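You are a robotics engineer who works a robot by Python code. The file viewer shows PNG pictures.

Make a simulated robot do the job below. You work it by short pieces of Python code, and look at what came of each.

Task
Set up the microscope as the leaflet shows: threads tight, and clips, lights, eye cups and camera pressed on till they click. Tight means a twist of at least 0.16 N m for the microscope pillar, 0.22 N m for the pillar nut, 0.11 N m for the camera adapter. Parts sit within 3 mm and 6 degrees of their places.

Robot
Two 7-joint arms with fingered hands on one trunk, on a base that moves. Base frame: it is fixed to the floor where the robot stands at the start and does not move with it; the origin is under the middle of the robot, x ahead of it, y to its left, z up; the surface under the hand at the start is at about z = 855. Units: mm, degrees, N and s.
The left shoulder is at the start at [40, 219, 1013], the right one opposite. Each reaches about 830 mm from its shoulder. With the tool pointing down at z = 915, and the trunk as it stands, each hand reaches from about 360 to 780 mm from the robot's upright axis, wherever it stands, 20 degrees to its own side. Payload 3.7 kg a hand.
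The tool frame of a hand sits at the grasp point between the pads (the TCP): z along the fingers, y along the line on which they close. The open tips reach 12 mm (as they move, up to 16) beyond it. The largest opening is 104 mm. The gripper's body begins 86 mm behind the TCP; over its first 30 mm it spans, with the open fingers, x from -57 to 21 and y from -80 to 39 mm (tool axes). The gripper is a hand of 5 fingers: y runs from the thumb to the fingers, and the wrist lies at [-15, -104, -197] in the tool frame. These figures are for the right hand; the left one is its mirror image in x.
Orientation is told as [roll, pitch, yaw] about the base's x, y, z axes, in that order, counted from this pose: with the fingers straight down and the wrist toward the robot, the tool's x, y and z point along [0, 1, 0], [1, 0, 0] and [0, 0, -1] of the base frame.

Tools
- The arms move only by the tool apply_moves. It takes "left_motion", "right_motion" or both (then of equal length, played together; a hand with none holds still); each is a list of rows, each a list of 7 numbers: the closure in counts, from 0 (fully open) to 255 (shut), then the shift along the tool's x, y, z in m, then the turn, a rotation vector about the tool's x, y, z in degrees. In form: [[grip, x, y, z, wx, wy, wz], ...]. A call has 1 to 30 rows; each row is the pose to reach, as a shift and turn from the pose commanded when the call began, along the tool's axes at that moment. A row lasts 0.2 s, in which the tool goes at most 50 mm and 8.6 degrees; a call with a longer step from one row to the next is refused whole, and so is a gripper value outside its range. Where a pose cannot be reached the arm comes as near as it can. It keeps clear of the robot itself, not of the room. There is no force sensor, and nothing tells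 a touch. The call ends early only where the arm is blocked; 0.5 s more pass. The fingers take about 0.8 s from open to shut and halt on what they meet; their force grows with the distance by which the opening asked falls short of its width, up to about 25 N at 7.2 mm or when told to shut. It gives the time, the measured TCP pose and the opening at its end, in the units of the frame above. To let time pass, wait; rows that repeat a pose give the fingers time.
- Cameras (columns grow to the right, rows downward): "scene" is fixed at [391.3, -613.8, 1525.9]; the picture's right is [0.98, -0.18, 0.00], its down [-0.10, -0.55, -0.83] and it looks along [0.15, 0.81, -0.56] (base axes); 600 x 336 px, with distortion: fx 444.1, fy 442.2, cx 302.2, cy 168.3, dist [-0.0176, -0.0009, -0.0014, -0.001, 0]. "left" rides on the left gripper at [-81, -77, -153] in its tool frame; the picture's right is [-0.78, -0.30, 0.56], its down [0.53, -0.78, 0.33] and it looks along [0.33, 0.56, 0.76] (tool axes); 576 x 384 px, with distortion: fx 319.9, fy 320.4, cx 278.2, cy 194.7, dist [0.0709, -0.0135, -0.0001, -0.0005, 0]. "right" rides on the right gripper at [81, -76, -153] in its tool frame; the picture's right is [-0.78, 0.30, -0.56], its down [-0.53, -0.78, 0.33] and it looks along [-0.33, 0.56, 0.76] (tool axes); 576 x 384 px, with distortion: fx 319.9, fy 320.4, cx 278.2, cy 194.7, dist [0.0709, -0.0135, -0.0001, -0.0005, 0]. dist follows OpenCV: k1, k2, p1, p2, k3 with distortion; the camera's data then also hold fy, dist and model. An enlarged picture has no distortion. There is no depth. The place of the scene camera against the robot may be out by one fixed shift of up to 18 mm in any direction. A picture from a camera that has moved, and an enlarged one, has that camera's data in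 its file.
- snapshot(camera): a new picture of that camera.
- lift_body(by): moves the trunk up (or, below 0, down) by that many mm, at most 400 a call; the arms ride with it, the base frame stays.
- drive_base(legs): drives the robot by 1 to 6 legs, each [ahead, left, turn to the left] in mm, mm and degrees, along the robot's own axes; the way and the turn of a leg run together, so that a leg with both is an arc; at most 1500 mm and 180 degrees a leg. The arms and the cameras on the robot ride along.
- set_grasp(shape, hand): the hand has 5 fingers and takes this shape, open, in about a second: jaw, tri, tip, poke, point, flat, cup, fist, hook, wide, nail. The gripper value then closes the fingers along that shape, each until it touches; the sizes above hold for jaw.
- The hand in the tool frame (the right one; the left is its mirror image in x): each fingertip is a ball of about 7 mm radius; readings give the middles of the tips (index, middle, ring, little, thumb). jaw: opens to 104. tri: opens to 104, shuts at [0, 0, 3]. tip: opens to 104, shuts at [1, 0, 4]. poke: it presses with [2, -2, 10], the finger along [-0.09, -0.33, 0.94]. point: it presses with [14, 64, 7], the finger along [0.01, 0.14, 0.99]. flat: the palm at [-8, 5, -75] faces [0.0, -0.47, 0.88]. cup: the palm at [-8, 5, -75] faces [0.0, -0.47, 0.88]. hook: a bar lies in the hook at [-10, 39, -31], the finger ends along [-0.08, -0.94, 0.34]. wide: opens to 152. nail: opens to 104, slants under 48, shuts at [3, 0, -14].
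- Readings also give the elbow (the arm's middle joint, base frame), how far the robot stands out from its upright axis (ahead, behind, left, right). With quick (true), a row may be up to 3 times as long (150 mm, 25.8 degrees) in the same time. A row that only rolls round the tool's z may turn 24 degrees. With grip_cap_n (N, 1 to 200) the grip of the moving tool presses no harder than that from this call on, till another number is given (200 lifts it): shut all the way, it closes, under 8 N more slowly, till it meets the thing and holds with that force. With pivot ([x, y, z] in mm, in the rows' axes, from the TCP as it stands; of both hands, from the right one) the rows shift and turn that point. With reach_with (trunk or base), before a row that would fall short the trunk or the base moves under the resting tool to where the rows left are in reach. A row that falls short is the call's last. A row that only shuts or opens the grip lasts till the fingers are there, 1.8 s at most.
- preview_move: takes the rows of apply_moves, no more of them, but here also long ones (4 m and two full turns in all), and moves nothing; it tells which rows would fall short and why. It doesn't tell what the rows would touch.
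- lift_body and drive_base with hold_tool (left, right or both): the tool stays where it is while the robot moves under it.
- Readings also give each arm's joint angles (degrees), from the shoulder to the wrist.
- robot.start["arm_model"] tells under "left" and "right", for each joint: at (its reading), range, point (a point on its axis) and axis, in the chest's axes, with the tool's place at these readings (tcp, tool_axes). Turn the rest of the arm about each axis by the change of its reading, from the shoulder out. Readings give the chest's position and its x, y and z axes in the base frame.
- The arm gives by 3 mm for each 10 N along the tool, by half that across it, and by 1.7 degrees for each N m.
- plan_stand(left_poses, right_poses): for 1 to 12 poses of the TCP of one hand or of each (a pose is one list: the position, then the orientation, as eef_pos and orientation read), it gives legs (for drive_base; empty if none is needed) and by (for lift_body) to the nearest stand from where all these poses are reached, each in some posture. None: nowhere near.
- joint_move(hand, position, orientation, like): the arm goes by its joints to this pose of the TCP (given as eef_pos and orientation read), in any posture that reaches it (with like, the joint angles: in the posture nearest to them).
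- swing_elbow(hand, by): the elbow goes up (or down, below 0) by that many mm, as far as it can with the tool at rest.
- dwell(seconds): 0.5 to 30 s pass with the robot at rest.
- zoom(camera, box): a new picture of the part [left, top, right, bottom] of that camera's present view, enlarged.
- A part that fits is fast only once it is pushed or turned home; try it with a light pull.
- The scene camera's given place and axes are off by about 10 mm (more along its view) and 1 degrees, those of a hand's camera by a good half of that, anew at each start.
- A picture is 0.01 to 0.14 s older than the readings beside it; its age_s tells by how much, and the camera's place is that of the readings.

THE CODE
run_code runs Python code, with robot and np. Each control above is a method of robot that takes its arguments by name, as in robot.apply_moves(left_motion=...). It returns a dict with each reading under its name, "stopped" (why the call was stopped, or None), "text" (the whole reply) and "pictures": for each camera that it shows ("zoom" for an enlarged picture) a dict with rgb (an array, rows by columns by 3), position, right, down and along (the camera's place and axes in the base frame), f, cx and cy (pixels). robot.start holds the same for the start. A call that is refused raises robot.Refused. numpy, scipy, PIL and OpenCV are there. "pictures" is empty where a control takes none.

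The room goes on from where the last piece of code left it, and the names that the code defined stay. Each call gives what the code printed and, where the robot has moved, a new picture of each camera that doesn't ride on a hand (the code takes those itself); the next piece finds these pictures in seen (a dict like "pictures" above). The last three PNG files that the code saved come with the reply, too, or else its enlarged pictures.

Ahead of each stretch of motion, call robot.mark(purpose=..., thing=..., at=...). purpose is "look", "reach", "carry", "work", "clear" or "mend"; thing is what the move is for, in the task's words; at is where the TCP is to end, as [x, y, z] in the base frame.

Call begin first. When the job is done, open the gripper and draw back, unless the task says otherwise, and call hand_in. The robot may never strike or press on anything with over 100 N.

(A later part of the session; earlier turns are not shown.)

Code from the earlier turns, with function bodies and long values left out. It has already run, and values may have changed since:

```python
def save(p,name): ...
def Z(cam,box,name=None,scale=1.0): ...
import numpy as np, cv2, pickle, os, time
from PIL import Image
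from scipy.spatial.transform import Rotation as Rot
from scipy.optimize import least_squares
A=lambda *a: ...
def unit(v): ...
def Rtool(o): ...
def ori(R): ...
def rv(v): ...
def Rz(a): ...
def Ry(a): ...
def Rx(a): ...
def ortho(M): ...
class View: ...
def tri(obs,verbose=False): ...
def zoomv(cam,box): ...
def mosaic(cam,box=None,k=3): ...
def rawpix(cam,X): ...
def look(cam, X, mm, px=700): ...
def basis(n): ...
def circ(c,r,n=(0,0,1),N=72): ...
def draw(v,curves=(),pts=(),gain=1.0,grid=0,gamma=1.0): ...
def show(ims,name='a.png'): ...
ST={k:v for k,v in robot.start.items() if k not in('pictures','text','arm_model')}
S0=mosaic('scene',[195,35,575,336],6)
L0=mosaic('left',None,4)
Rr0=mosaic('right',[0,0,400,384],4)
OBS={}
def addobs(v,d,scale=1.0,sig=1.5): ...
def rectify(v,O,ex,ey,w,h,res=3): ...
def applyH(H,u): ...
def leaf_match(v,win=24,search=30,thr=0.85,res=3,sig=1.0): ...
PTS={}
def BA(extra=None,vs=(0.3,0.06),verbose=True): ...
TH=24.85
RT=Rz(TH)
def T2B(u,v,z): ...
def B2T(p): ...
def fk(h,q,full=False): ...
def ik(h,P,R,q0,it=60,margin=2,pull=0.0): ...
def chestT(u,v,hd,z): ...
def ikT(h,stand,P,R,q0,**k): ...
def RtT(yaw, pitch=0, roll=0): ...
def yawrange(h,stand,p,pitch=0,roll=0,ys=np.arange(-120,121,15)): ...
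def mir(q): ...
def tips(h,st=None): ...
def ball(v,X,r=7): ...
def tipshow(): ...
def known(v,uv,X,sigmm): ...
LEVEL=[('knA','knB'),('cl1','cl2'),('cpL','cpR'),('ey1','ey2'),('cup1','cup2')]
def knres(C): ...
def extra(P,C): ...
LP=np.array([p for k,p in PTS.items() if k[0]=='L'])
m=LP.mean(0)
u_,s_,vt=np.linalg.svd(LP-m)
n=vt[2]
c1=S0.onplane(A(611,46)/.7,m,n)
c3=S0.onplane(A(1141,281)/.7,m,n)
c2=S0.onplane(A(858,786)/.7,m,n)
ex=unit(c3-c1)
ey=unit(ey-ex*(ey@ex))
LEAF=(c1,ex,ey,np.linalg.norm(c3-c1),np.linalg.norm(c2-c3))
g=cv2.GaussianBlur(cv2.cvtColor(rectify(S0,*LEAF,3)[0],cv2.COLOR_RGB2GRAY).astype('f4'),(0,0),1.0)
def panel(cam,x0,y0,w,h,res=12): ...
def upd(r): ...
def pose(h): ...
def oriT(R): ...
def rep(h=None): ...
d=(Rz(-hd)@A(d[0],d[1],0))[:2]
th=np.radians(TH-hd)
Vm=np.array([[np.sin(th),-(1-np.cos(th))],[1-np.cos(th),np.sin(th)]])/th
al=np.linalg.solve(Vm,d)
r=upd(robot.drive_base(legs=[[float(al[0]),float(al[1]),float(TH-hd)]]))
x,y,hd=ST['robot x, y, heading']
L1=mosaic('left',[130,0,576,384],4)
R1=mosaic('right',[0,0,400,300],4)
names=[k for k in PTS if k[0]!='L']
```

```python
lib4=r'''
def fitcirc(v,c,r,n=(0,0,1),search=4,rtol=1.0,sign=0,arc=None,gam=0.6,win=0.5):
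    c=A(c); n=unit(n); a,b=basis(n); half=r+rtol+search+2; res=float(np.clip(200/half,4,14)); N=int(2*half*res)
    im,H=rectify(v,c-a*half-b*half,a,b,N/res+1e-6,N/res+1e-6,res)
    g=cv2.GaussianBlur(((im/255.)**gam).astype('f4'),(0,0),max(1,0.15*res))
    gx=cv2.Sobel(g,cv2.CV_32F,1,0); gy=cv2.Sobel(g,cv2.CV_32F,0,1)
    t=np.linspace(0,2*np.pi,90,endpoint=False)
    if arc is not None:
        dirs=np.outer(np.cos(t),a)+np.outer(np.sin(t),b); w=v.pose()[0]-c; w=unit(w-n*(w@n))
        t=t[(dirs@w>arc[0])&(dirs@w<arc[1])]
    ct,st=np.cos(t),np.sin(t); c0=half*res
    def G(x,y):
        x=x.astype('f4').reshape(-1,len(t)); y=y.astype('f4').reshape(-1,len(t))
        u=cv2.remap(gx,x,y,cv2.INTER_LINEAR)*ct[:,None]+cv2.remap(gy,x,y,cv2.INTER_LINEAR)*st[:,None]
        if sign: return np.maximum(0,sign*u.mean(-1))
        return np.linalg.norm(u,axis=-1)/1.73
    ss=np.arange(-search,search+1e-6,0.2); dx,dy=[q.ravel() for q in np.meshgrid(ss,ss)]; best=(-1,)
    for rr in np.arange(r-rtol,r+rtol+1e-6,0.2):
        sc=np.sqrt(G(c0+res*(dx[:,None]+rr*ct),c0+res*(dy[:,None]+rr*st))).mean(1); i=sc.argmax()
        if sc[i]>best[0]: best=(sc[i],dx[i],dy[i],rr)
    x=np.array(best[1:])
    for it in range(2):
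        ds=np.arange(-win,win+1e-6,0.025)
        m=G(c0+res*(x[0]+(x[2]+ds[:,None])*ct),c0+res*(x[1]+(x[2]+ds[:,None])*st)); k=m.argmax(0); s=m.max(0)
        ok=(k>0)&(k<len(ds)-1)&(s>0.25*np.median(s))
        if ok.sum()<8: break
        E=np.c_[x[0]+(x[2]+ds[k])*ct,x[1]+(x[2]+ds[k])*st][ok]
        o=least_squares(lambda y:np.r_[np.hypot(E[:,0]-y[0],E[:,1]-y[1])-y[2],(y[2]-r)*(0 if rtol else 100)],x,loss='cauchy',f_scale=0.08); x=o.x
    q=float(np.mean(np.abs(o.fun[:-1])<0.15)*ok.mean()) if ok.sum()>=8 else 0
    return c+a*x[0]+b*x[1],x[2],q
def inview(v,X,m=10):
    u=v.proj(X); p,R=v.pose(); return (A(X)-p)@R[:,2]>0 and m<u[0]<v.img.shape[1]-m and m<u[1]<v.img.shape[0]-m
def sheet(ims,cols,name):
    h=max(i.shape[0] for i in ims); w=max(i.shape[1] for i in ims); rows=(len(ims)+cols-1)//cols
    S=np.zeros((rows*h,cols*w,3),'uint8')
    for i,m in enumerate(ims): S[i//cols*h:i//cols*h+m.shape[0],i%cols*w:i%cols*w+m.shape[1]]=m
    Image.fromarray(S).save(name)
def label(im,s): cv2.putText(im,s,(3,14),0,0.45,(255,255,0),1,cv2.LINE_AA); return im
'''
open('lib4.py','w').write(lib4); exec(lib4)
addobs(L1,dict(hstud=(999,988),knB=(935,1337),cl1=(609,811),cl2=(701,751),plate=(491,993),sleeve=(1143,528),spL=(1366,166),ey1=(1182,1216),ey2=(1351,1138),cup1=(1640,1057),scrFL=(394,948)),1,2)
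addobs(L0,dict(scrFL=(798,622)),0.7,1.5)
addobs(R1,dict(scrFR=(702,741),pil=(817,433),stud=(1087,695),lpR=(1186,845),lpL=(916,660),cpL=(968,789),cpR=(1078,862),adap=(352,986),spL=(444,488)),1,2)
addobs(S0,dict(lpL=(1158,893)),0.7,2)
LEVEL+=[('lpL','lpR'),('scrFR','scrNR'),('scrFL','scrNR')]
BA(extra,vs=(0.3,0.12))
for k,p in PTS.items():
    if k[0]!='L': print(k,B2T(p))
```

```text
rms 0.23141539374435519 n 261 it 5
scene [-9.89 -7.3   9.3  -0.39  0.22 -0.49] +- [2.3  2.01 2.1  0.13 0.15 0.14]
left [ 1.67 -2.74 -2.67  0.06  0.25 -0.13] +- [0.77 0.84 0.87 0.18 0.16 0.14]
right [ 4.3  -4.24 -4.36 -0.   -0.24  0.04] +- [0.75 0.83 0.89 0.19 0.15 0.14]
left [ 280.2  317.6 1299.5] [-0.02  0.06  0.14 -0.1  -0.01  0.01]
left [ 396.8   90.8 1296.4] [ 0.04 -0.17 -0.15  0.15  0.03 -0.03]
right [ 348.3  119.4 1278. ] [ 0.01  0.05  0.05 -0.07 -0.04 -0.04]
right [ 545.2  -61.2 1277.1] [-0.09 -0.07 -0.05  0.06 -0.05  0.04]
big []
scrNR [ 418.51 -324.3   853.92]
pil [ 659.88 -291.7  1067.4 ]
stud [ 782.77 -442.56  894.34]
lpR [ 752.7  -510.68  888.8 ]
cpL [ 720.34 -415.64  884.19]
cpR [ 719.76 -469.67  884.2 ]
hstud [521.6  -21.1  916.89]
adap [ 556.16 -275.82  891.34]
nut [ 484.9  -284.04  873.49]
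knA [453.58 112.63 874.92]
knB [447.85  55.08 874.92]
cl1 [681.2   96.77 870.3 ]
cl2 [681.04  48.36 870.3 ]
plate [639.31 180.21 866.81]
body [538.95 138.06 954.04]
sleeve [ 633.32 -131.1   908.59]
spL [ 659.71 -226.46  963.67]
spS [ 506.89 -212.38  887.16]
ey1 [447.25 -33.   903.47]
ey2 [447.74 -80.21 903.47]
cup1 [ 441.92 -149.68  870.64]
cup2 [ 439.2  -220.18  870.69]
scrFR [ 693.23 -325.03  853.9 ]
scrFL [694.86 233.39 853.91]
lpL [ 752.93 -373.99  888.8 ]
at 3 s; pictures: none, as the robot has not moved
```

```python
def multi(vs,c,r,n=(0,0,1),search=3,rtol=1.0,**k):
    c=A(c); out=None
    for it in range(2):
        fs=[(v,)+fitcirc(v,c,r,n,search if it==0 else 1.2,rtol if it==0 else 0.4,**k) for v in vs]
        if len(vs)>1: c=tri([(v,v.proj(p)) for v,p,_,_ in fs])
        else: c=fs[0][1]
        r=float(np.median([f[2] for f in fs]))
    return c,r,fs
CIR={}
spec={'plate':(PTS['plate'],10,[S0,L0,L1],1.5),
'plateO':(PTS['plate'],35,[L0,L1],3),
'ringI':(T2B(681,-442.5,873),37,[S0,R1],3),
'flange':(PTS['stud']-A(0,0,13),22,[S0,R1,Rr0],2),
'stud':(PTS['stud'],5,[S0,R1,Rr0],1),
'pil':(PTS['pil'],4,[S0,R1,Rr0],1),
'cl1':(PTS['cl1'],5.5,[S0,L0,L1],1),'cl2':(PTS['cl2'],5.5,[S0,L0,L1],1),
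'knA':(PTS['knA'],9,[S0,L0],1.5),'knB':(PTS['knB'],9,[S0,L0,L1],1.5),
'body':(PTS['body'],17,[S0,L0],2),'sleeve':(PTS['sleeve'],11,[S0,L0,Rr0,L1],1.5),
'spL':(PTS['spL'],11,[S0,Rr0,L1,R1],1.5),'spS':(PTS['spS'],11,[S0,Rr0],1.5),
'nut':(PTS['nut'],18,[S0,Rr0],2),'adap':(PTS['adap'],7,[S0,Rr0,R1],1.5),
'ey1':(PTS['ey1'],9,[S0,Rr0,L1],1.5),'ey2':(PTS['ey2'],9,[S0,Rr0,L1],1.5),
'cup1':(PTS['cup1'],13,[S0,Rr0,L1],1.5),'cup2':(PTS['cup2'],13,[S0,Rr0],1.5),'hstud':(PTS['hstud'],5,[S0,L0,Rr0,L1],1)}
ims=[]
for k,(c,r,vs,rt) in spec.items():
    c,r,fs=multi(vs,c,r,search=(6 if k=='ringI' else 1.5),rtol=rt); CIR[k]=(c,r,fs)
    print(k,B2T(c),round(r,2),[(round(float(np.linalg.norm(p-c)),2),round(float(rr),2),round(q,2)) for v,p,rr,q in fs])
    for v,p,rr,q in fs: ims.append(label(draw(v.around(c,r*1.6+2,250),[circ(p,rr,N=36)],gamma=0.6),k))
sheet(ims[:30],6,'a.png'); sheet(ims[30:],6,'b.png')
```

```text
plate [638.05 178.92 868.67] 12.83 [(1.5, 12.83, 0.5), (0.84, 12.53, 0.27), (0.62, 13.09, 0.76)]
plateO [639.33 180.3  866.37] 39.66 [(5.51, 39.67, 0.72), (6.09, 39.65, 0.74)]
ringI [ 673.17 -442.31  871.83] 40.7 [(0.4, 40.69, 0.56), (0.38, 40.7, 0.79)]
flange [ 783.44 -442.65  877.52] 24.12 [(1.16, 24.12, 0.86), (0.84, 24.09, 0.63), (0.52, 24.41, 0.34)]
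stud [ 782.92 -442.64  894.45] 5.11 [(0.29, 4.99, 0.83), (0.78, 5.64, 0.53), (1.14, 5.11, 0.66)]
pil [ 660.09 -291.7  1067.69] 3.98 [(0.64, 3.98, 0.86), (0.47, 3.98, 0.83), (1.16, 4.2, 0.5)]
cl1 [681.33  96.79 870.29] 7.16 [(0.4, 6.77, 0.43), (0.32, 7.16, 0.57), (0.5, 7.17, 0.53)]
cl2 [681.23  48.64 870.25] 7.18 [(0.45, 6.77, 0.39), (0.22, 7.18, 0.59), (0.36, 7.18, 0.48)]
knA [453.52 112.81 875.42] 10.01 [(0.06, 10.03, 0.76), (0.06, 9.99, 0.99)]
knB [447.88  55.19 875.37] 9.98 [(0.18, 10.02, 0.86), (0.08, 9.98, 1.0), (0.23, 9.93, 0.99)]
body [540.12 138.31 953.11] 19.94 [(0.96, 19.71, 0.4), (0.41, 20.17, 1.0)]
sleeve [ 633.19 -130.95  908.87] 12.68 [(0.11, 12.67, 0.82), (0.14, 12.65, 0.88), (0.04, 12.7, 0.93), (0.1, 12.71, 0.94)]
spL [ 660.2  -226.49  962.93] 12.79 [(0.07, 12.77, 0.76), (0.11, 12.76, 0.88), (0.19, 12.8, 0.93), (0.12, 12.85, 0.94)]
spS [ 506.74 -212.83  886.68] 12.83 [(0.08, 12.81, 0.81), (0.07, 12.85, 0.69)]
nut [ 484.98 -283.76  874.38] 19.88 [(0.12, 19.88, 0.81), (0.12, 19.88, 0.82)]
adap [ 555.62 -276.06  892.7 ] 7.71 [(0.34, 7.71, 0.71), (0.1, 7.65, 0.54), (0.22, 7.86, 0.5)]
ey1 [448.48 -32.52 902.74] 10.12 [(1.55, 10.51, 0.52), (0.65, 10.12, 0.42), (0.93, 9.96, 0.36)]
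ey2 [447.76 -80.22 903.16] 10.81 [(0.3, 10.52, 0.52), (0.26, 10.98, 0.32), (0.39, 10.81, 0.56)]
cup1 [ 441.98 -149.62  869.4 ] 13.5 [(0.19, 13.5, 0.82), (0.14, 13.51, 0.97), (0.28, 13.46, 0.91)]
cup2 [ 439.01 -220.79  869.44] 13.53 [(0.08, 13.52, 0.84), (0.08, 13.53, 0.77)]
hstud [521.63 -21.06 917.15] 5.95 [(0.1, 6.08, 0.38), (0.18, 5.98, 0.61), (0.24, 5.92, 0.78), (0.15, 5.88, 0.78)]
at 3 s; pictures: a.png, b.png
```

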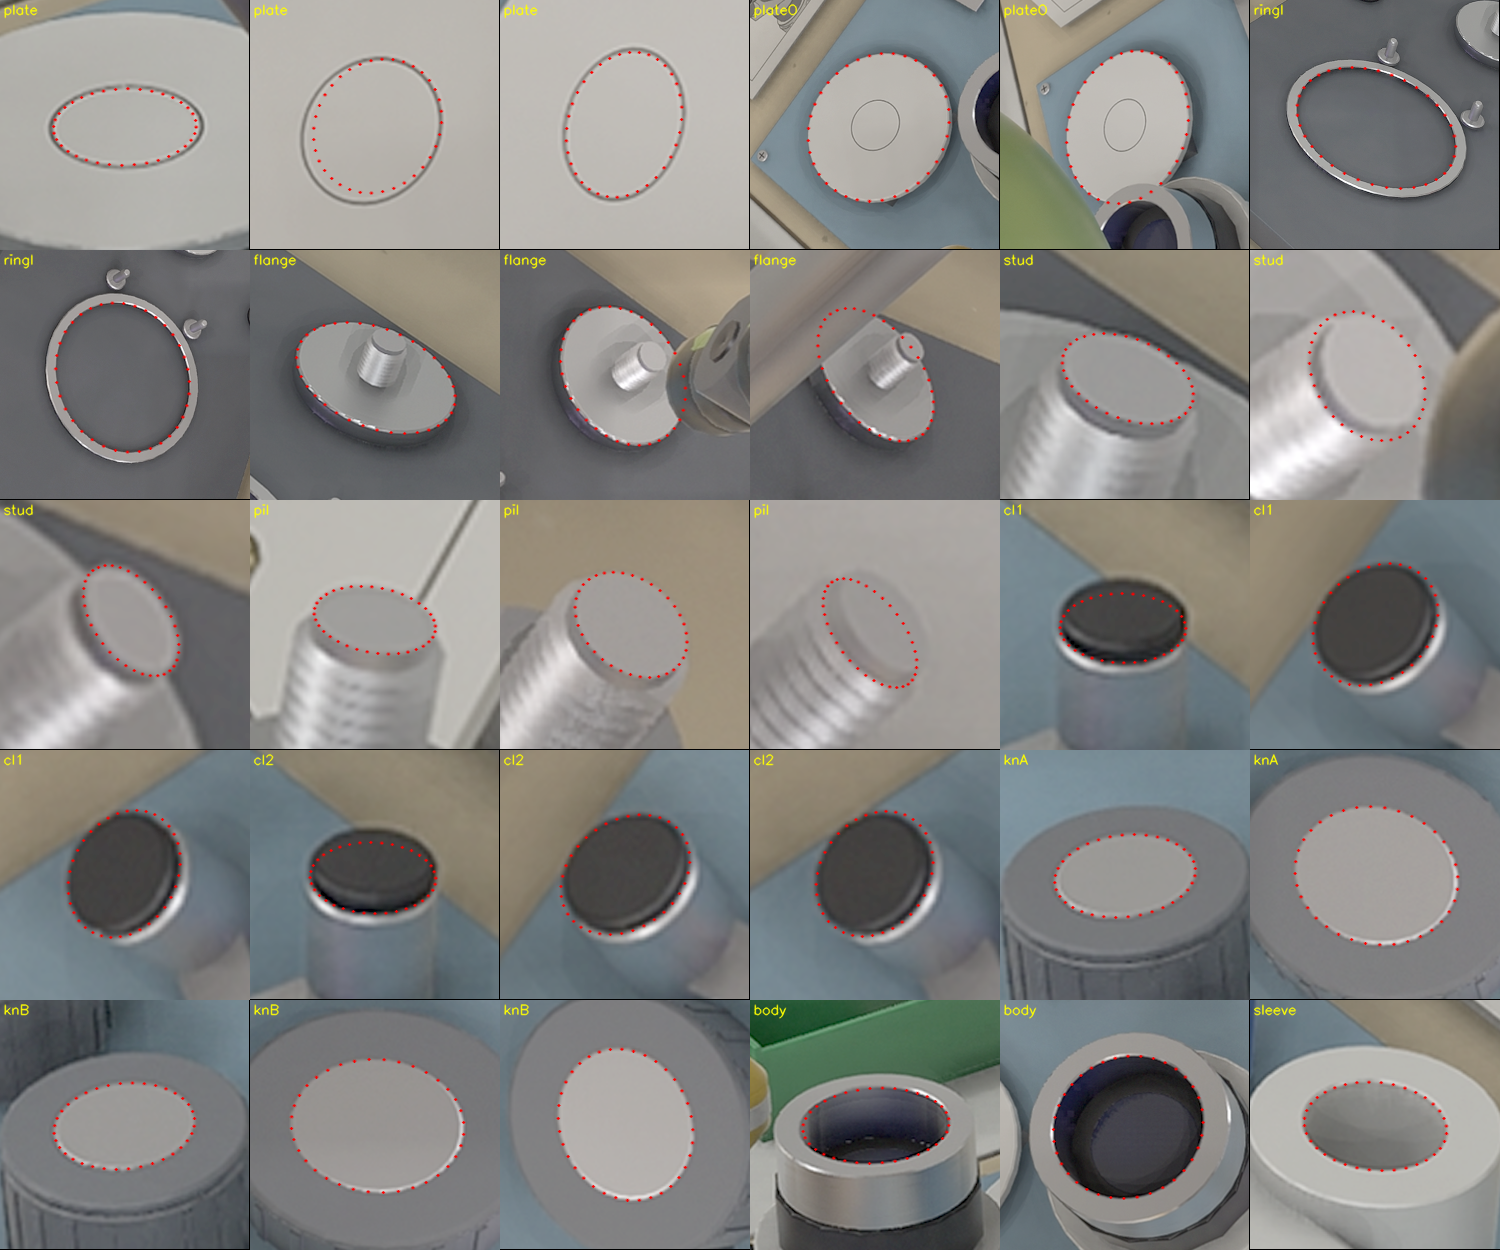

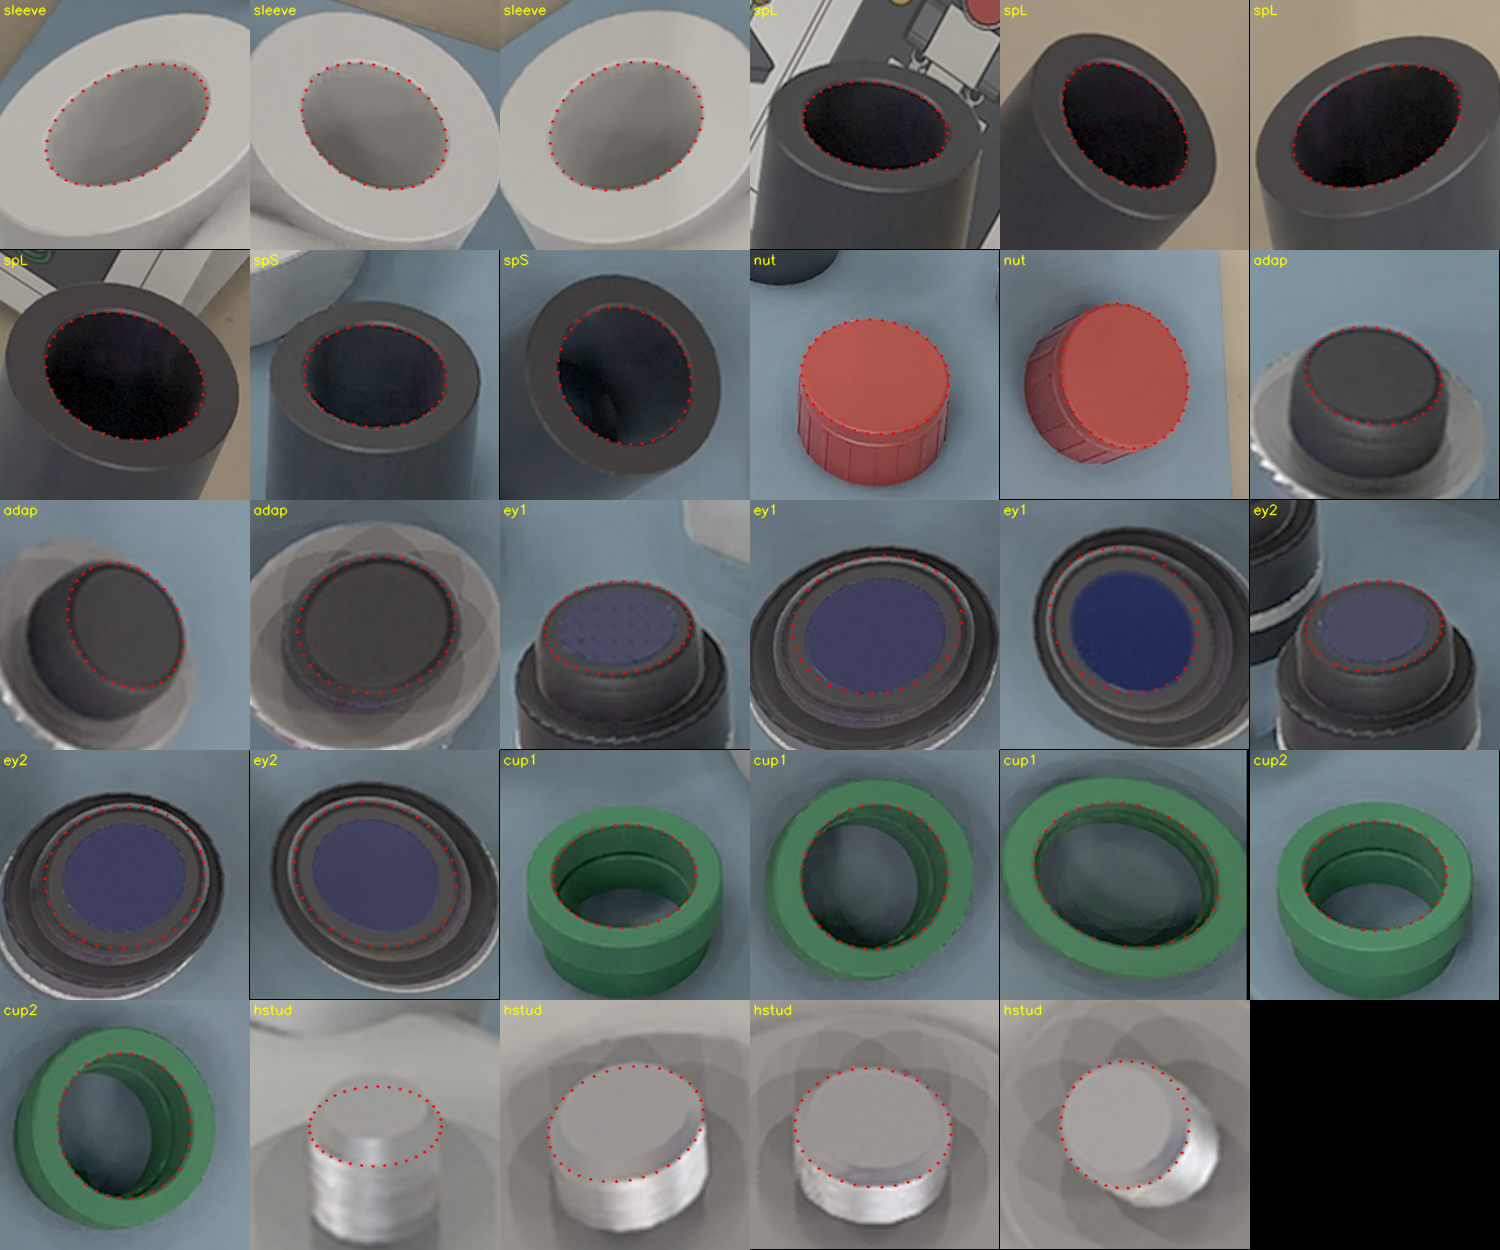

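```python
def profile(v,c,w,z0,z1,res=8,step=5,gamma=0.6,axis=(0,0,1),lab=''):
    c=A(c); ax=unit(axis); d=c-v.pose()[0]; exx=unit(np.cross(d,ax))
    if np.allclose(ax,[0,0,1]): c=A(c[0],c[1],0)
    im,H=rectify(v,c+ax*z1-exx*w,exx,-ax,2*w,z1-z0,res); im=((im/255.)**gamma*255).astype('uint8').copy()
    for z in np.arange(np.ceil(z0/step)*step,z1,step):
        y=int(round((z1-z)*res)); cv2.putText(im,'%d'%z,(0,y+4),0,0.33,(255,255,0),1)
        for x in np.arange(-(w//step)*step,w+.1,step): cv2.drawMarker(im,(int(round((x+w)*res)),y),(255,0,0) if x==0 else (255,255,0),cv2.MARKER_CROSS,3,1)
    cv2.putText(im,lab,(40,12),0,0.45,(255,255,255),1); return im
LT1=tri([(S0,A(165,428)/.7),(L0,A(980,741)/.7)],True); print(B2T(LT1))
S1=mosaic('scene',[195,130,295,186],6)
LT2=L0.onz(A(1125,861)/.7,LT1[2]); print(B2T(LT2))
show([profile(S1,LT1,20,840,950,lab='light1'),profile(S1,LT2,20,840,950,lab='light2'),profile(S1,CIR['body'][0],45,830,975,6,lab='body')],'a.png')
show([profile(S1,CIR['plateO'][0],48,835,895,lab='plate'),profile(S0,CIR['cl1'][0],15,845,880,14,lab='clip'),profile(S0,CIR['knB'][0],25,838,892,9,lab='knob')],'b.png')
show([profile(S0,PTS['cpL'],10,862,890,16,2,lab='cpL'),profile(S0,PTS['lpR'],14,860,895,14,2,lab='lpR'),profile(S0,PTS['stud'],28,850,900,10,lab='stud')],'c.png')
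```

```text
[391.83 410.92 940.4 ] [1.2, 1.2]
[528.24 208.21 940.4 ]
[457.77 208.34 940.4 ]
at 3 s; pictures: a.png, b.png, c.png
```

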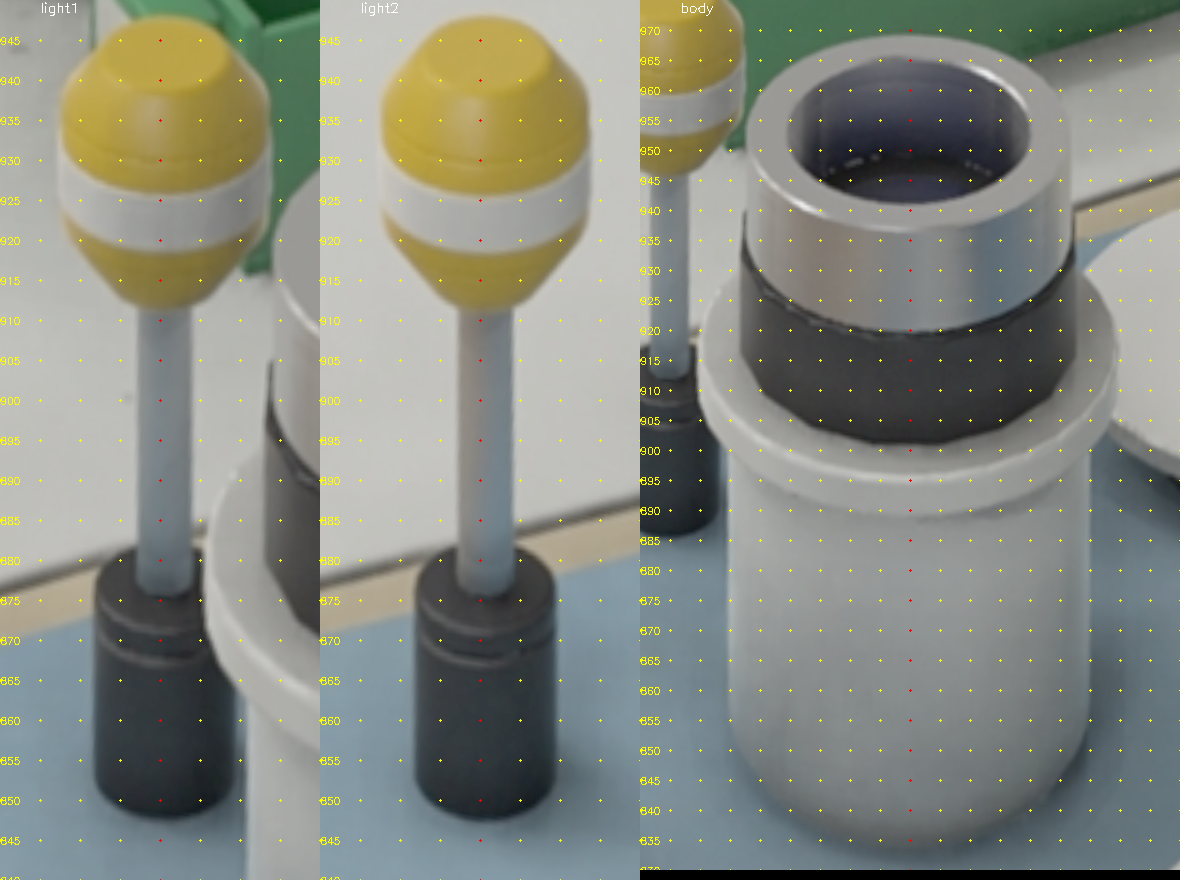

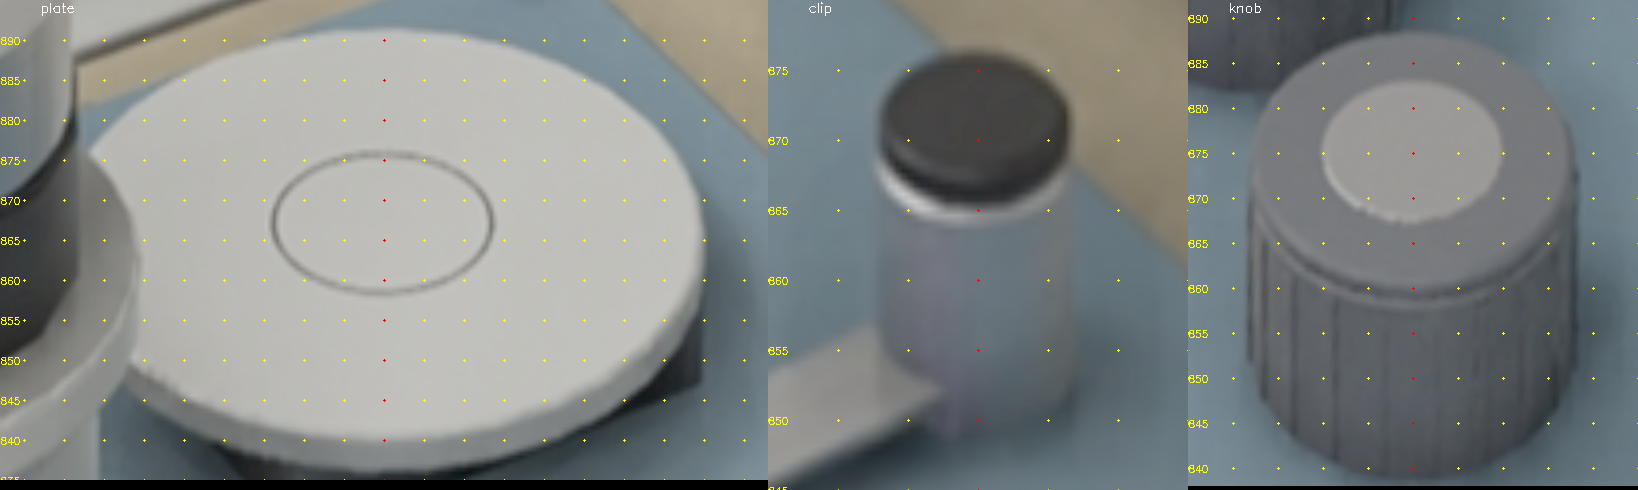

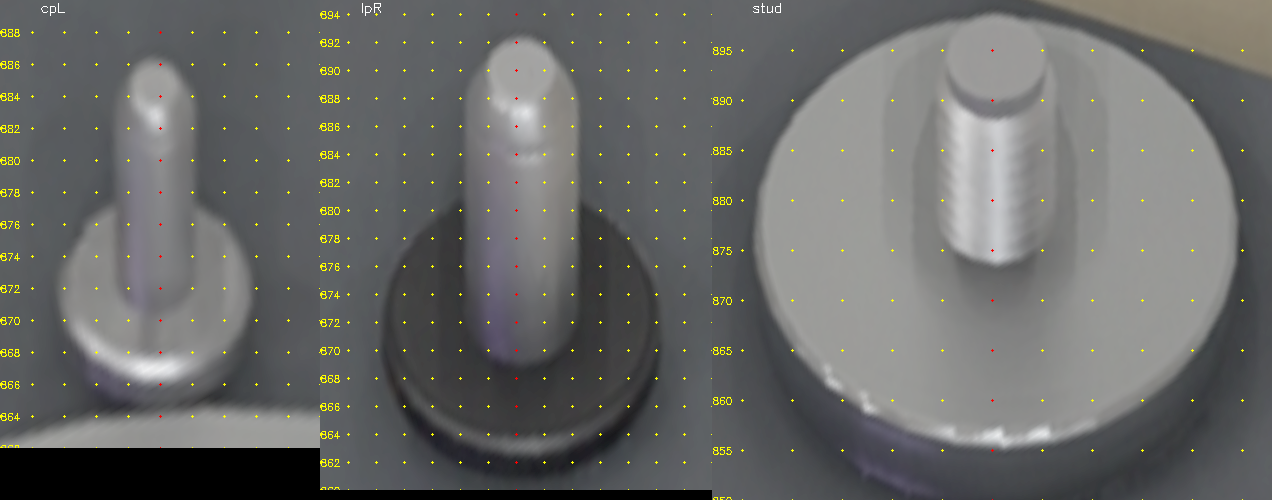

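```python
lib5=r'''
def g_of(w): return float(np.clip(255*(1-w/104.),0,255))
def ang(Ra,Rb): return np.degrees(np.linalg.norm(Rot.from_matrix(Ra.T@Rb).as_rotvec()))
def slerp(Ra,Rb,t): return Ra@Rot.from_rotvec(t*Rot.from_matrix(Ra.T@Rb).as_rotvec()).as_matrix()
def dense(start,wps,blend):
    W=[start]
    for w in wps:
        w=list(w)+[None]*(3-len(w)); W.append((A(w[0]) if w[0] is not None else W[-1][0],w[1] if w[1] is not None else W[-1][1],w[2] if w[2] is not None else W[-1][2]))
    mix=lambda a,b,t:(a[0]+(b[0]-a[0])*t,slerp(a[1],b[1],t),a[2]+(b[2]-a[2])*t)
    D=[W[0]]; cur=W[0]
    for i in range(1,len(W)):
        if i<len(W)-1 and blend>0:
            l0=np.linalg.norm(W[i][0]-W[i-1][0]); l1=np.linalg.norm(W[i+1][0]-W[i][0])
            a=mix(W[i],W[i-1],min(0.45,blend/max(l0,1e-6))); b=mix(W[i],W[i+1],min(0.45,blend/max(l1,1e-6)))
            D+=[mix(cur,a,t) for t in np.linspace(0,1,21)[1:]]
            D+=[mix(mix(a,W[i],t),mix(W[i],b,t),t) for t in np.linspace(0,1,21)[1:]]; cur=b
        else: D+=[mix(cur,W[i],t) for t in np.linspace(0,1,21)[1:]]; cur=W[i]
    return D,mix
def plan(h,wps,mm=42,deg=7.5,blend=40,N=None,base='meas',ease=True):
    P0,R0_=pose(h) if base=='meas' else CMD[h]
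    D,mix=dense((P0,R0_,GRIP[h]),wps,blend)
    s=np.r_[0,np.cumsum([max(np.linalg.norm(a[0]-b[0])/mm,ang(a[1],b[1])/deg,1e-7) for a,b in zip(D,D[1:])])]
    def prof(n):
        w=np.ones(n)
        if ease and n>=3: w[0]=0.55; w[-1]=0.3
        if ease and n>=5: w[-2]=0.7
        return w
    n=1
    while prof(n).sum()<s[-1]-1e-6: n+=1
    if N is not None: n=max(n,N)
    w=prof(n); ss=np.cumsum(w)/w.sum()*s[-1]; out=[]
    for x in ss:
        i=min(max(np.searchsorted(s,x),1),len(s)-1); out.append(mix(D[i-1],D[i],float(np.clip((x-s[i-1])/(s[i]-s[i-1]),0,1))))
    out[-1]=D[-1]
    return (P0,R0_),out
def torows(b,poses):
    return [[float(g)]+(b[1].T@(P-b[0])/1000).tolist()+np.degrees(Rot.from_matrix(b[1].T@R).as_rotvec()).tolist() for P,R,g in poses]
def run(pl,cap=None,preview=False,quiet=False,**kw):
    n=len(next(iter(pl.values()))[1]); bs={h:b for h,(b,_) in pl.items()}
    if preview:
        st=max(1,int(np.ceil(n/30))); r=robot.preview_move(**{h+'_motion':torows(b,ps[::-1][::st][::-1]) for h,(b,ps) in pl.items()}); print(n,'rows:',r['text']); return r
    for i in range(0,n,30):
        a={h+'_motion':torows(bs[h],ps[i:i+30]) for h,(b,ps) in pl.items()}
        if cap is not None: a['grip_cap_n']=cap
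        r=upd(robot.apply_moves(**a,**kw))
        for h,(b,ps) in pl.items():
            e=ps[min(i+29,n-1)]; bs[h]=e[:2]; CMD[h]=e[:2]; GRIP[h]=e[2]
        if r.get('stopped'): print(r['text']); break
    if not quiet:
        for h in pl:
            P,R=pose(h); rep(h); print('   off from aim (table axes)',B2T(P-CMD[h][0]),np.degrees(Rot.from_matrix(RT.T@R@CMD[h][1].T@RT).as_rotvec()))
    return r
def go(h,wps,cap=None,preview=False,quiet=False,**k): return run({h:plan(h,wps,**k)},cap,preview,quiet)
def go2(wl,wr,cap=None,preview=False,**k):
    n=max(len(plan('left',wl,**k)[1]),len(plan('right',wr,**k)[1]))
    return run({'left':plan('left',wl,N=n,**k),'right':plan('right',wr,N=n,**k)},cap,preview)
def grip(h,g,cap=None,quiet=False):
    a={h+'_motion':[[float(g),0,0,0,0,0,0]]}
    if cap is not None: a['grip_cap_n']=cap
    r=upd(robot.apply_moves(**a)); GRIP[h]=g
    if not quiet: rep(h); print('   tips',ST[h+'_fingertips'])
    return r
def mark(p,thing,at): robot.mark(purpose=p,thing=thing,at=[float(x) for x in at])
def sync():
    for h in('left','right'): CMD[h]=pose(h)
'''
open('lib5.py','w').write(lib5); exec(lib5)
CMD={}; GRIP={'left':0,'right':0}; sync()
PL=CIR['plateO'][0].copy(); PL[2]=867
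mark('reach','stage plate',PL+A(0,0,3))
r=upd(robot.lift_body(by=185,hold_tool='both')); rep(); print(ST['chest position'],ST['trunk travel left (down, up)'])
r=upd(robot.set_grasp(shape='tri',hand='left')); print(ST['left_fingertips'],ST['left_grip_width']); sync()
```

```text
left T [ 475.63   -2.4  1143.3 ] [ 0.    0.1  -0.05] w 103.9 q [ 51. 105. -26. 124.  96. -72.  28.] elb [ 114.  123. 1257.] t 6.4
right T [ 545.03 -362.73 1125.6 ] [0.1  0.2  0.15] w 103.4 q [ 108.   13.  -84.  108. -107.   97.  -86.] elb [ 457. -675. 1298.] t 6.4
[278.9, -313.2, 1196.4] [-435.0, 36.0]
[[-8.5, 57.7, 3.2], [9.2, 59.0, 4.0], [26.2, -6.9, -50.8], [37.3, -9.1, -56.3], [-1.0, -59.8, 2.5]] 102.1
at 7 s; pictures: scene
```

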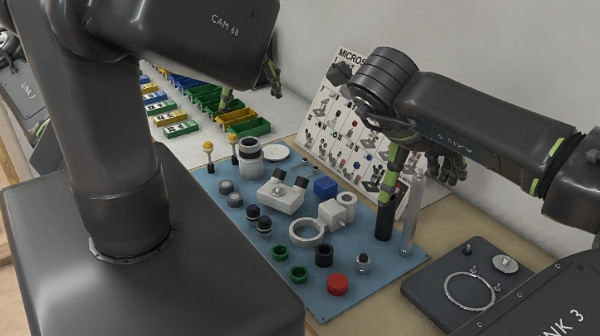

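```python
wl=[(T2B(625,160,1040),RtT(-5),g_of(96)),(PL+A(0,0,45),RtT(-5),g_of(96))]
wr=[(T2B(540,-690,1050),RtT(45),0)]
go2(wl,wr,preview=True)
go('left',[(PL+A(0,0,3),RtT(-5))],preview=True)
```

```text
11 rows: right hand would fall short: row 9, 10, 11 (row 9: joint 7 at its end (1 is at the shoulder); short by 5.0 mm and 1.0 degrees; another posture of the arm reaches the last pose; with reach_with the robot looks for a place from which the rows are in reach)
left fingertips at the last pose, as now bent (base frame): [[561.0, 443.0, 911.0], [555.0, 460.0, 910.0], [488.0, 453.0, 965.0], [482.0, 463.0, 970.0], [448.0, 411.0, 912.0]]
right fingertips at the last pose, as now bent (base frame): [[794.0, -346.0, 1048.0], [810.0, -351.0, 1047.0], [826.0, -357.0, 1051.0], [839.0, -364.0, 1070.0], [759.0, -458.0, 1048.0]]
11 rows: every row is in reach
left fingertips at the last pose, as now bent (base frame): [[561.0, 443.0, 869.0], [555.0, 460.0, 868.0], [488.0, 453.0, 923.0], [482.0, 463.0, 928.0], [448.0, 411.0, 870.0]]
at 7 s; pictures: scene
```

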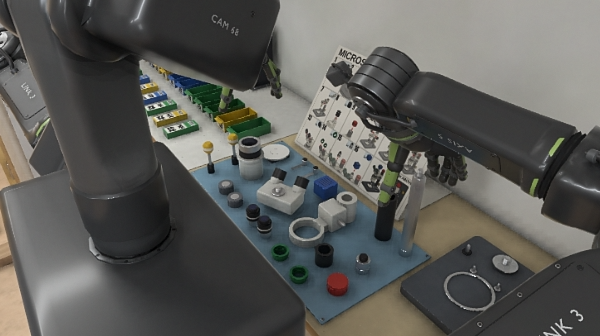

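```python
def standnow():
    x,y,hd=ST['robot x, y, heading']; t=B2T(A(x,y,0)); return (t[0],t[1],hd,ST['chest position'][2])
def sweep(h,stand,p,q0,ys,pitch=0,roll=0):
    q=np.array(q0,float)
    for y in ys:
        q,e,pts=ikT(h,stand,T2B(*p),RtT(y,pitch,roll),q,it=60,pull=3)
        print('  ',y,'ok ' if e<1 else 'NO ',q.round(0),'elb',B2T(pts[3]).round(0))
for nm,q0 in (('neg',A(50,60,-20,70,70,-80,30)),('pos',A(108,13,-84,108,-107,97,-86))):
    for stand in (standnow(),(120,-280,TH,1196)):
        print(nm,stand); sweep('right',stand,(783,-442,1065),q0,[0,20,40,60,80,100]); sweep('right',stand,(783,-442,1065),q0,[-20,-40,-60,-80])
    print('park'); sweep('right',standnow(),(540,-690,1050),q0,[0,20,45])
```

```text
neg (np.float64(120.35343059864418), np.float64(-406.40655967040857), 25.0, 1196.5)
   0 ok  [ 87.  10. -71.  60.  51. -80.  48.] elb [ 477. -659. 1192.]
   20 ok  [ 86.  13. -68.  60.  61. -72.  25.] elb [ 475. -676. 1186.]
   40 ok  [ 84.  12. -62.  52.  71. -71.  -4.] elb [ 475. -672. 1179.]
   60 ok  [ 85.   6. -53.  36.  78. -77. -35.] elb [ 478. -640. 1187.]
   80 NO  [ 94.  -6. -40.   4.  75. -84. -71.] elb [ 473. -579. 1237.]
   100 NO  [ 94.  -6. -41.   4.  77. -93. -87.] elb [ 473. -580. 1236.]
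   -20 ok  [ 89.   4. -74.  54.  46. -88.  66.] elb [ 479. -626. 1201.]
   -40 ok  [ 91.  -5. -76.  40.  44. -95.  80.] elb [ 475. -576. 1213.]
   -60 NO  [ 94. -21. -67.  10.  33. -95.  86.] elb [ 449. -494. 1229.]
   -80 NO  [  96.  -21.  -83.    9.   50. -101.  104.] elb [ 448. -492. 1230.]
neg (120, -280, 24.85, 1196)
   0 ok  [ 84.  26. -67.  69.  55. -79.  39.] elb [ 452. -624. 1178.]
   20 ok  [ 83.  28. -63.  66.  66. -73.  14.] elb [ 448. -632. 1174.]
   40 ok  [ 82.  25. -57.  56.  76. -74. -15.] elb [ 453. -620. 1170.]
   60 ok  [ 84.  19. -50.  39.  82. -82. -45.] elb [ 465. -586. 1180.]
   80 NO  [ 95.   5. -38.   4.  74. -91. -82.] elb [ 474. -512. 1246.]
   100 NO  [  94.    5.  -41.    4.   76. -101.  -96.] elb [ 475. -516. 1239.]
   -20 ok  [ 87.  22. -71.  68.  48. -87.  60.] elb [ 461. -602. 1190.]
   -40 ok  [ 91.  16. -78.  60.  48. -95.  78.] elb [ 470. -569. 1209.]
   -60 ok  [  92.    7.  -79.   45.   46. -102.   90.] elb [ 477. -520. 1215.]
   -80 NO  [  94.  -12.  -56.    8.   20. -101.   92.] elb [ 465. -418. 1231.]
park
   0 ok  [ 66.  74. -52. 131.  65. -83.  53.] elb [ 259. -927. 1170.]
   20 ok  [ 64.  79. -52. 126.  78. -70.  28.] elb [ 237. -933. 1178.]
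   45 ok  [ 60.  77. -47. 117.  96. -68.  -7.] elb [ 241. -932. 1171.]
pos (np.float64(120.35343059864418), np.float64(-406.40655967040857), 25.0, 1196.5)
   0 ok  [ 102.   11. -100.   60. -105.   66. -125.] elb [ 470. -664. 1261.]
   20 ok  [  99.   15.  -94.   60.  -98.   59. -151.] elb [ 469. -685. 1246.]
   40 NO  [ 103.   19. -104.   60.  -81.   50. -170.] elb [ 460. -710. 1264.]
   60 NO  [ 105.   25. -105.   72.  -89.   42. -170.] elb [ 447. -742. 1270.]
   80 NO  [ 128.   30. -137.   83.  -88.   19. -170.] elb [ 391. -768. 1365.]
   100 NO  [ 102.    4. -145.   25. -162.  -80.  -97.] elb [ 474. -633. 1252.]
   -20 ok  [ 103.    4. -104.   54. -107.   75. -106.] elb [ 471. -627. 1268.]
   -40 ok  [ 102.   -5. -105.   40. -106.   85.  -94.] elb [ 468. -575. 1260.]
   -60 NO  [  96.  -21. -105.    4. -109.   91.  -98.] elb [ 449. -493. 1225.]
   -80 NO  [  97.  -21. -106.    4. -106.  102.  -78.] elb [ 448. -493. 1231.]
pos (120, -280, 24.85, 1196)
   0 ok  [ 101.   28.  -97.   70. -106.   64. -134.] elb [ 443. -633. 1251.]
   20 ok  [  96.   31.  -90.   66.  -96.   60. -162.] elb [ 441. -644. 1233.]
   40 NO  [ 108.   37. -110.   72.  -84.   46. -170.] elb [ 412. -677. 1274.]
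   60 NO  [ 116.   39. -122.   83.  -89.   34. -170.] elb [ 396. -684. 1303.]
   80 NO  [ 125.   29. -145.   92.  -97.    6. -170.] elb [ 402. -640. 1348.]
   100 NO  [  94.   10. -145.    4. -162.  -94. -102.] elb [ 475. -542. 1204.]
   -20 ok  [ 103.   23. -102.   68. -110.   73. -111.] elb [ 452. -605. 1265.]
   -40 ok  [ 104.   16. -106.   60. -108.   82.  -95.] elb [ 462. -566. 1272.]
   -60 ok  [ 103.    7. -108.   45. -105.   92.  -84.] elb [ 470. -517. 1266.]
   -80 NO  [  97.  -11. -106.    8. -109.   99.  -86.] elb [ 465. -418. 1231.]
park
   0 ok  [  85.   77.  -74.  131. -113.   78. -124.] elb [ 253. -930. 1198.]
   20 ok  [  76.   80.  -64.  126. -101.   68. -152.] elb [ 235. -934. 1191.]
   45 NO  [ 128.   77. -123.  125.  -90.   54. -170.] elb [ 235. -931. 1245.]
at 7 s; pictures: none, as the robot has not moved
```

```python
def handpts(h):
    s=1 if h=='right' else -1
    return np.array([[6*s,66,11],[-50*s,66,0],[0,-66,11],[81*s,-76,-153],[-58*s,39,-90],[-15*s,-104,-197]])
def jpath(h,q0,q1,n=11):
    c,Rc=chestT(*standnow())
    for t in np.linspace(0,1,n):
        p,R,pts,ax=fk(h,q0+(q1-q0)*t,True); hp=(p+handpts(h)@R.T)@Rc.T+c; hp=hp@RT
        print(round(t,1),B2T(Rc@p+c).round(0),'lo',hp.min(0).round(0),'hi',hp.max(0).round(0),'elb',B2T(Rc@pts[3]+c).round(0))
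q0=A(ST['right_joint angles'])
PK=T2B(540,-690,1070)
q1,e,_=ikT('right',standnow(),PK,RtT(45),A(60,77,-47,117,96,-68,-7),pull=3); print(q1,e)
jpath('right',q0,q1)
```

```text
[ 63.35  76.57 -46.46 116.42  97.27 -71.71  -6.7 ] 0.08563621053124897
0.0 [ 544. -369. 1129.] lo [ 439. -426. 1117.] hi [ 610. -287. 1325.] elb [ 457. -675. 1302.]
0.1 [ 479. -330. 1123.] lo [ 415. -420. 1079.] hi [ 544. -314. 1327.] elb [ 457. -710. 1278.]
0.2 [ 432. -299. 1178.] lo [ 383. -460. 1102.] hi [ 515. -276. 1338.] elb [ 451. -744. 1254.]
0.3 [ 434. -295. 1268.] lo [ 409. -502. 1188.] hi [ 559. -258. 1344.] elb [ 439. -776. 1231.]
0.4 [ 489. -327. 1352.] lo [ 435. -545. 1262.] hi [ 597. -277. 1410.] elb [ 422. -807. 1210.]
0.5 [ 576. -393. 1392.] lo [ 482. -588. 1277.] hi [ 613. -332. 1432.] elb [ 400. -835. 1192.]
0.6 [ 661. -479. 1371.] lo [ 519. -631. 1230.] hi [ 686. -412. 1406.] elb [ 374. -861. 1179.]
0.7 [ 709. -563. 1299.] lo [ 515. -671. 1195.] hi [ 722. -497. 1361.] elb [ 344. -883. 1169.]
0.8 [ 702. -629. 1203.] lo [ 506. -709. 1175.] hi [ 740. -568. 1305.] elb [ 313. -903. 1165.]
0.9 [ 640. -670. 1117.] lo [ 468. -744. 1092.] hi [ 710. -615. 1268.] elb [ 280. -919. 1166.]
1.0 [ 540. -690. 1070.] lo [ 429. -774. 1059.] hi [ 622. -639. 1267.] elb [ 247. -931. 1173.]
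at 7 s; pictures: none, as the robot has not moved
```

```python
mark('clear','microscope base',PK)
r=upd(robot.joint_move(hand='right',position=PK.tolist(),orientation=ori(RtT(45)).tolist(),like=q1.tolist())); sync(); rep('right')
mark('reach','stage plate',PL+A(0,0,3))
r=go('left',[(T2B(625,160,1040),RtT(-5),g_of(94)),(PL+A(0,0,40),RtT(-5),g_of(94))])
print(ST['left_fingertips'])
L2=mosaic('left',[130,0,576,384],4); R2=mosaic('right',[60,0,340,220],5)
names=[k for k in PTS if k[0]!='L']
show(draw(L2,[circ(PL,40)],[PTS[k] for k in names]),'a.png'); show(draw(R2,[circ(CIR['ringI'][0],40.7)],[PTS[k] for k in names]),'b.png')
```

```text
right T [ 541.76 -688.41 1069.5 ] [-0.   -0.4  44.75] w 103.7 q [ 64.  77. -46. 116.  97. -72.  -7.] elb [ 245. -928. 1173.] t 12.6
left T [640.14 181.49 908.9 ] [ 0.1  -0.2  -4.95] w 93.3 q [ 40.  66. -30.  60.  83. -58. -26.] elb [ 261.  103. 1105.] t 15.9
   off from aim (table axes) [0.81 1.19 1.9 ] [ 0.08 -0.21  0.05]
[[-9.3, 53.0, 3.7], [9.4, 54.4, 3.4], [24.8, -6.4, -55.1], [35.4, -8.2, -61.4], [-0.2, -55.4, 3.3]]
at 16 s; pictures: scene, a.png, b.png
```

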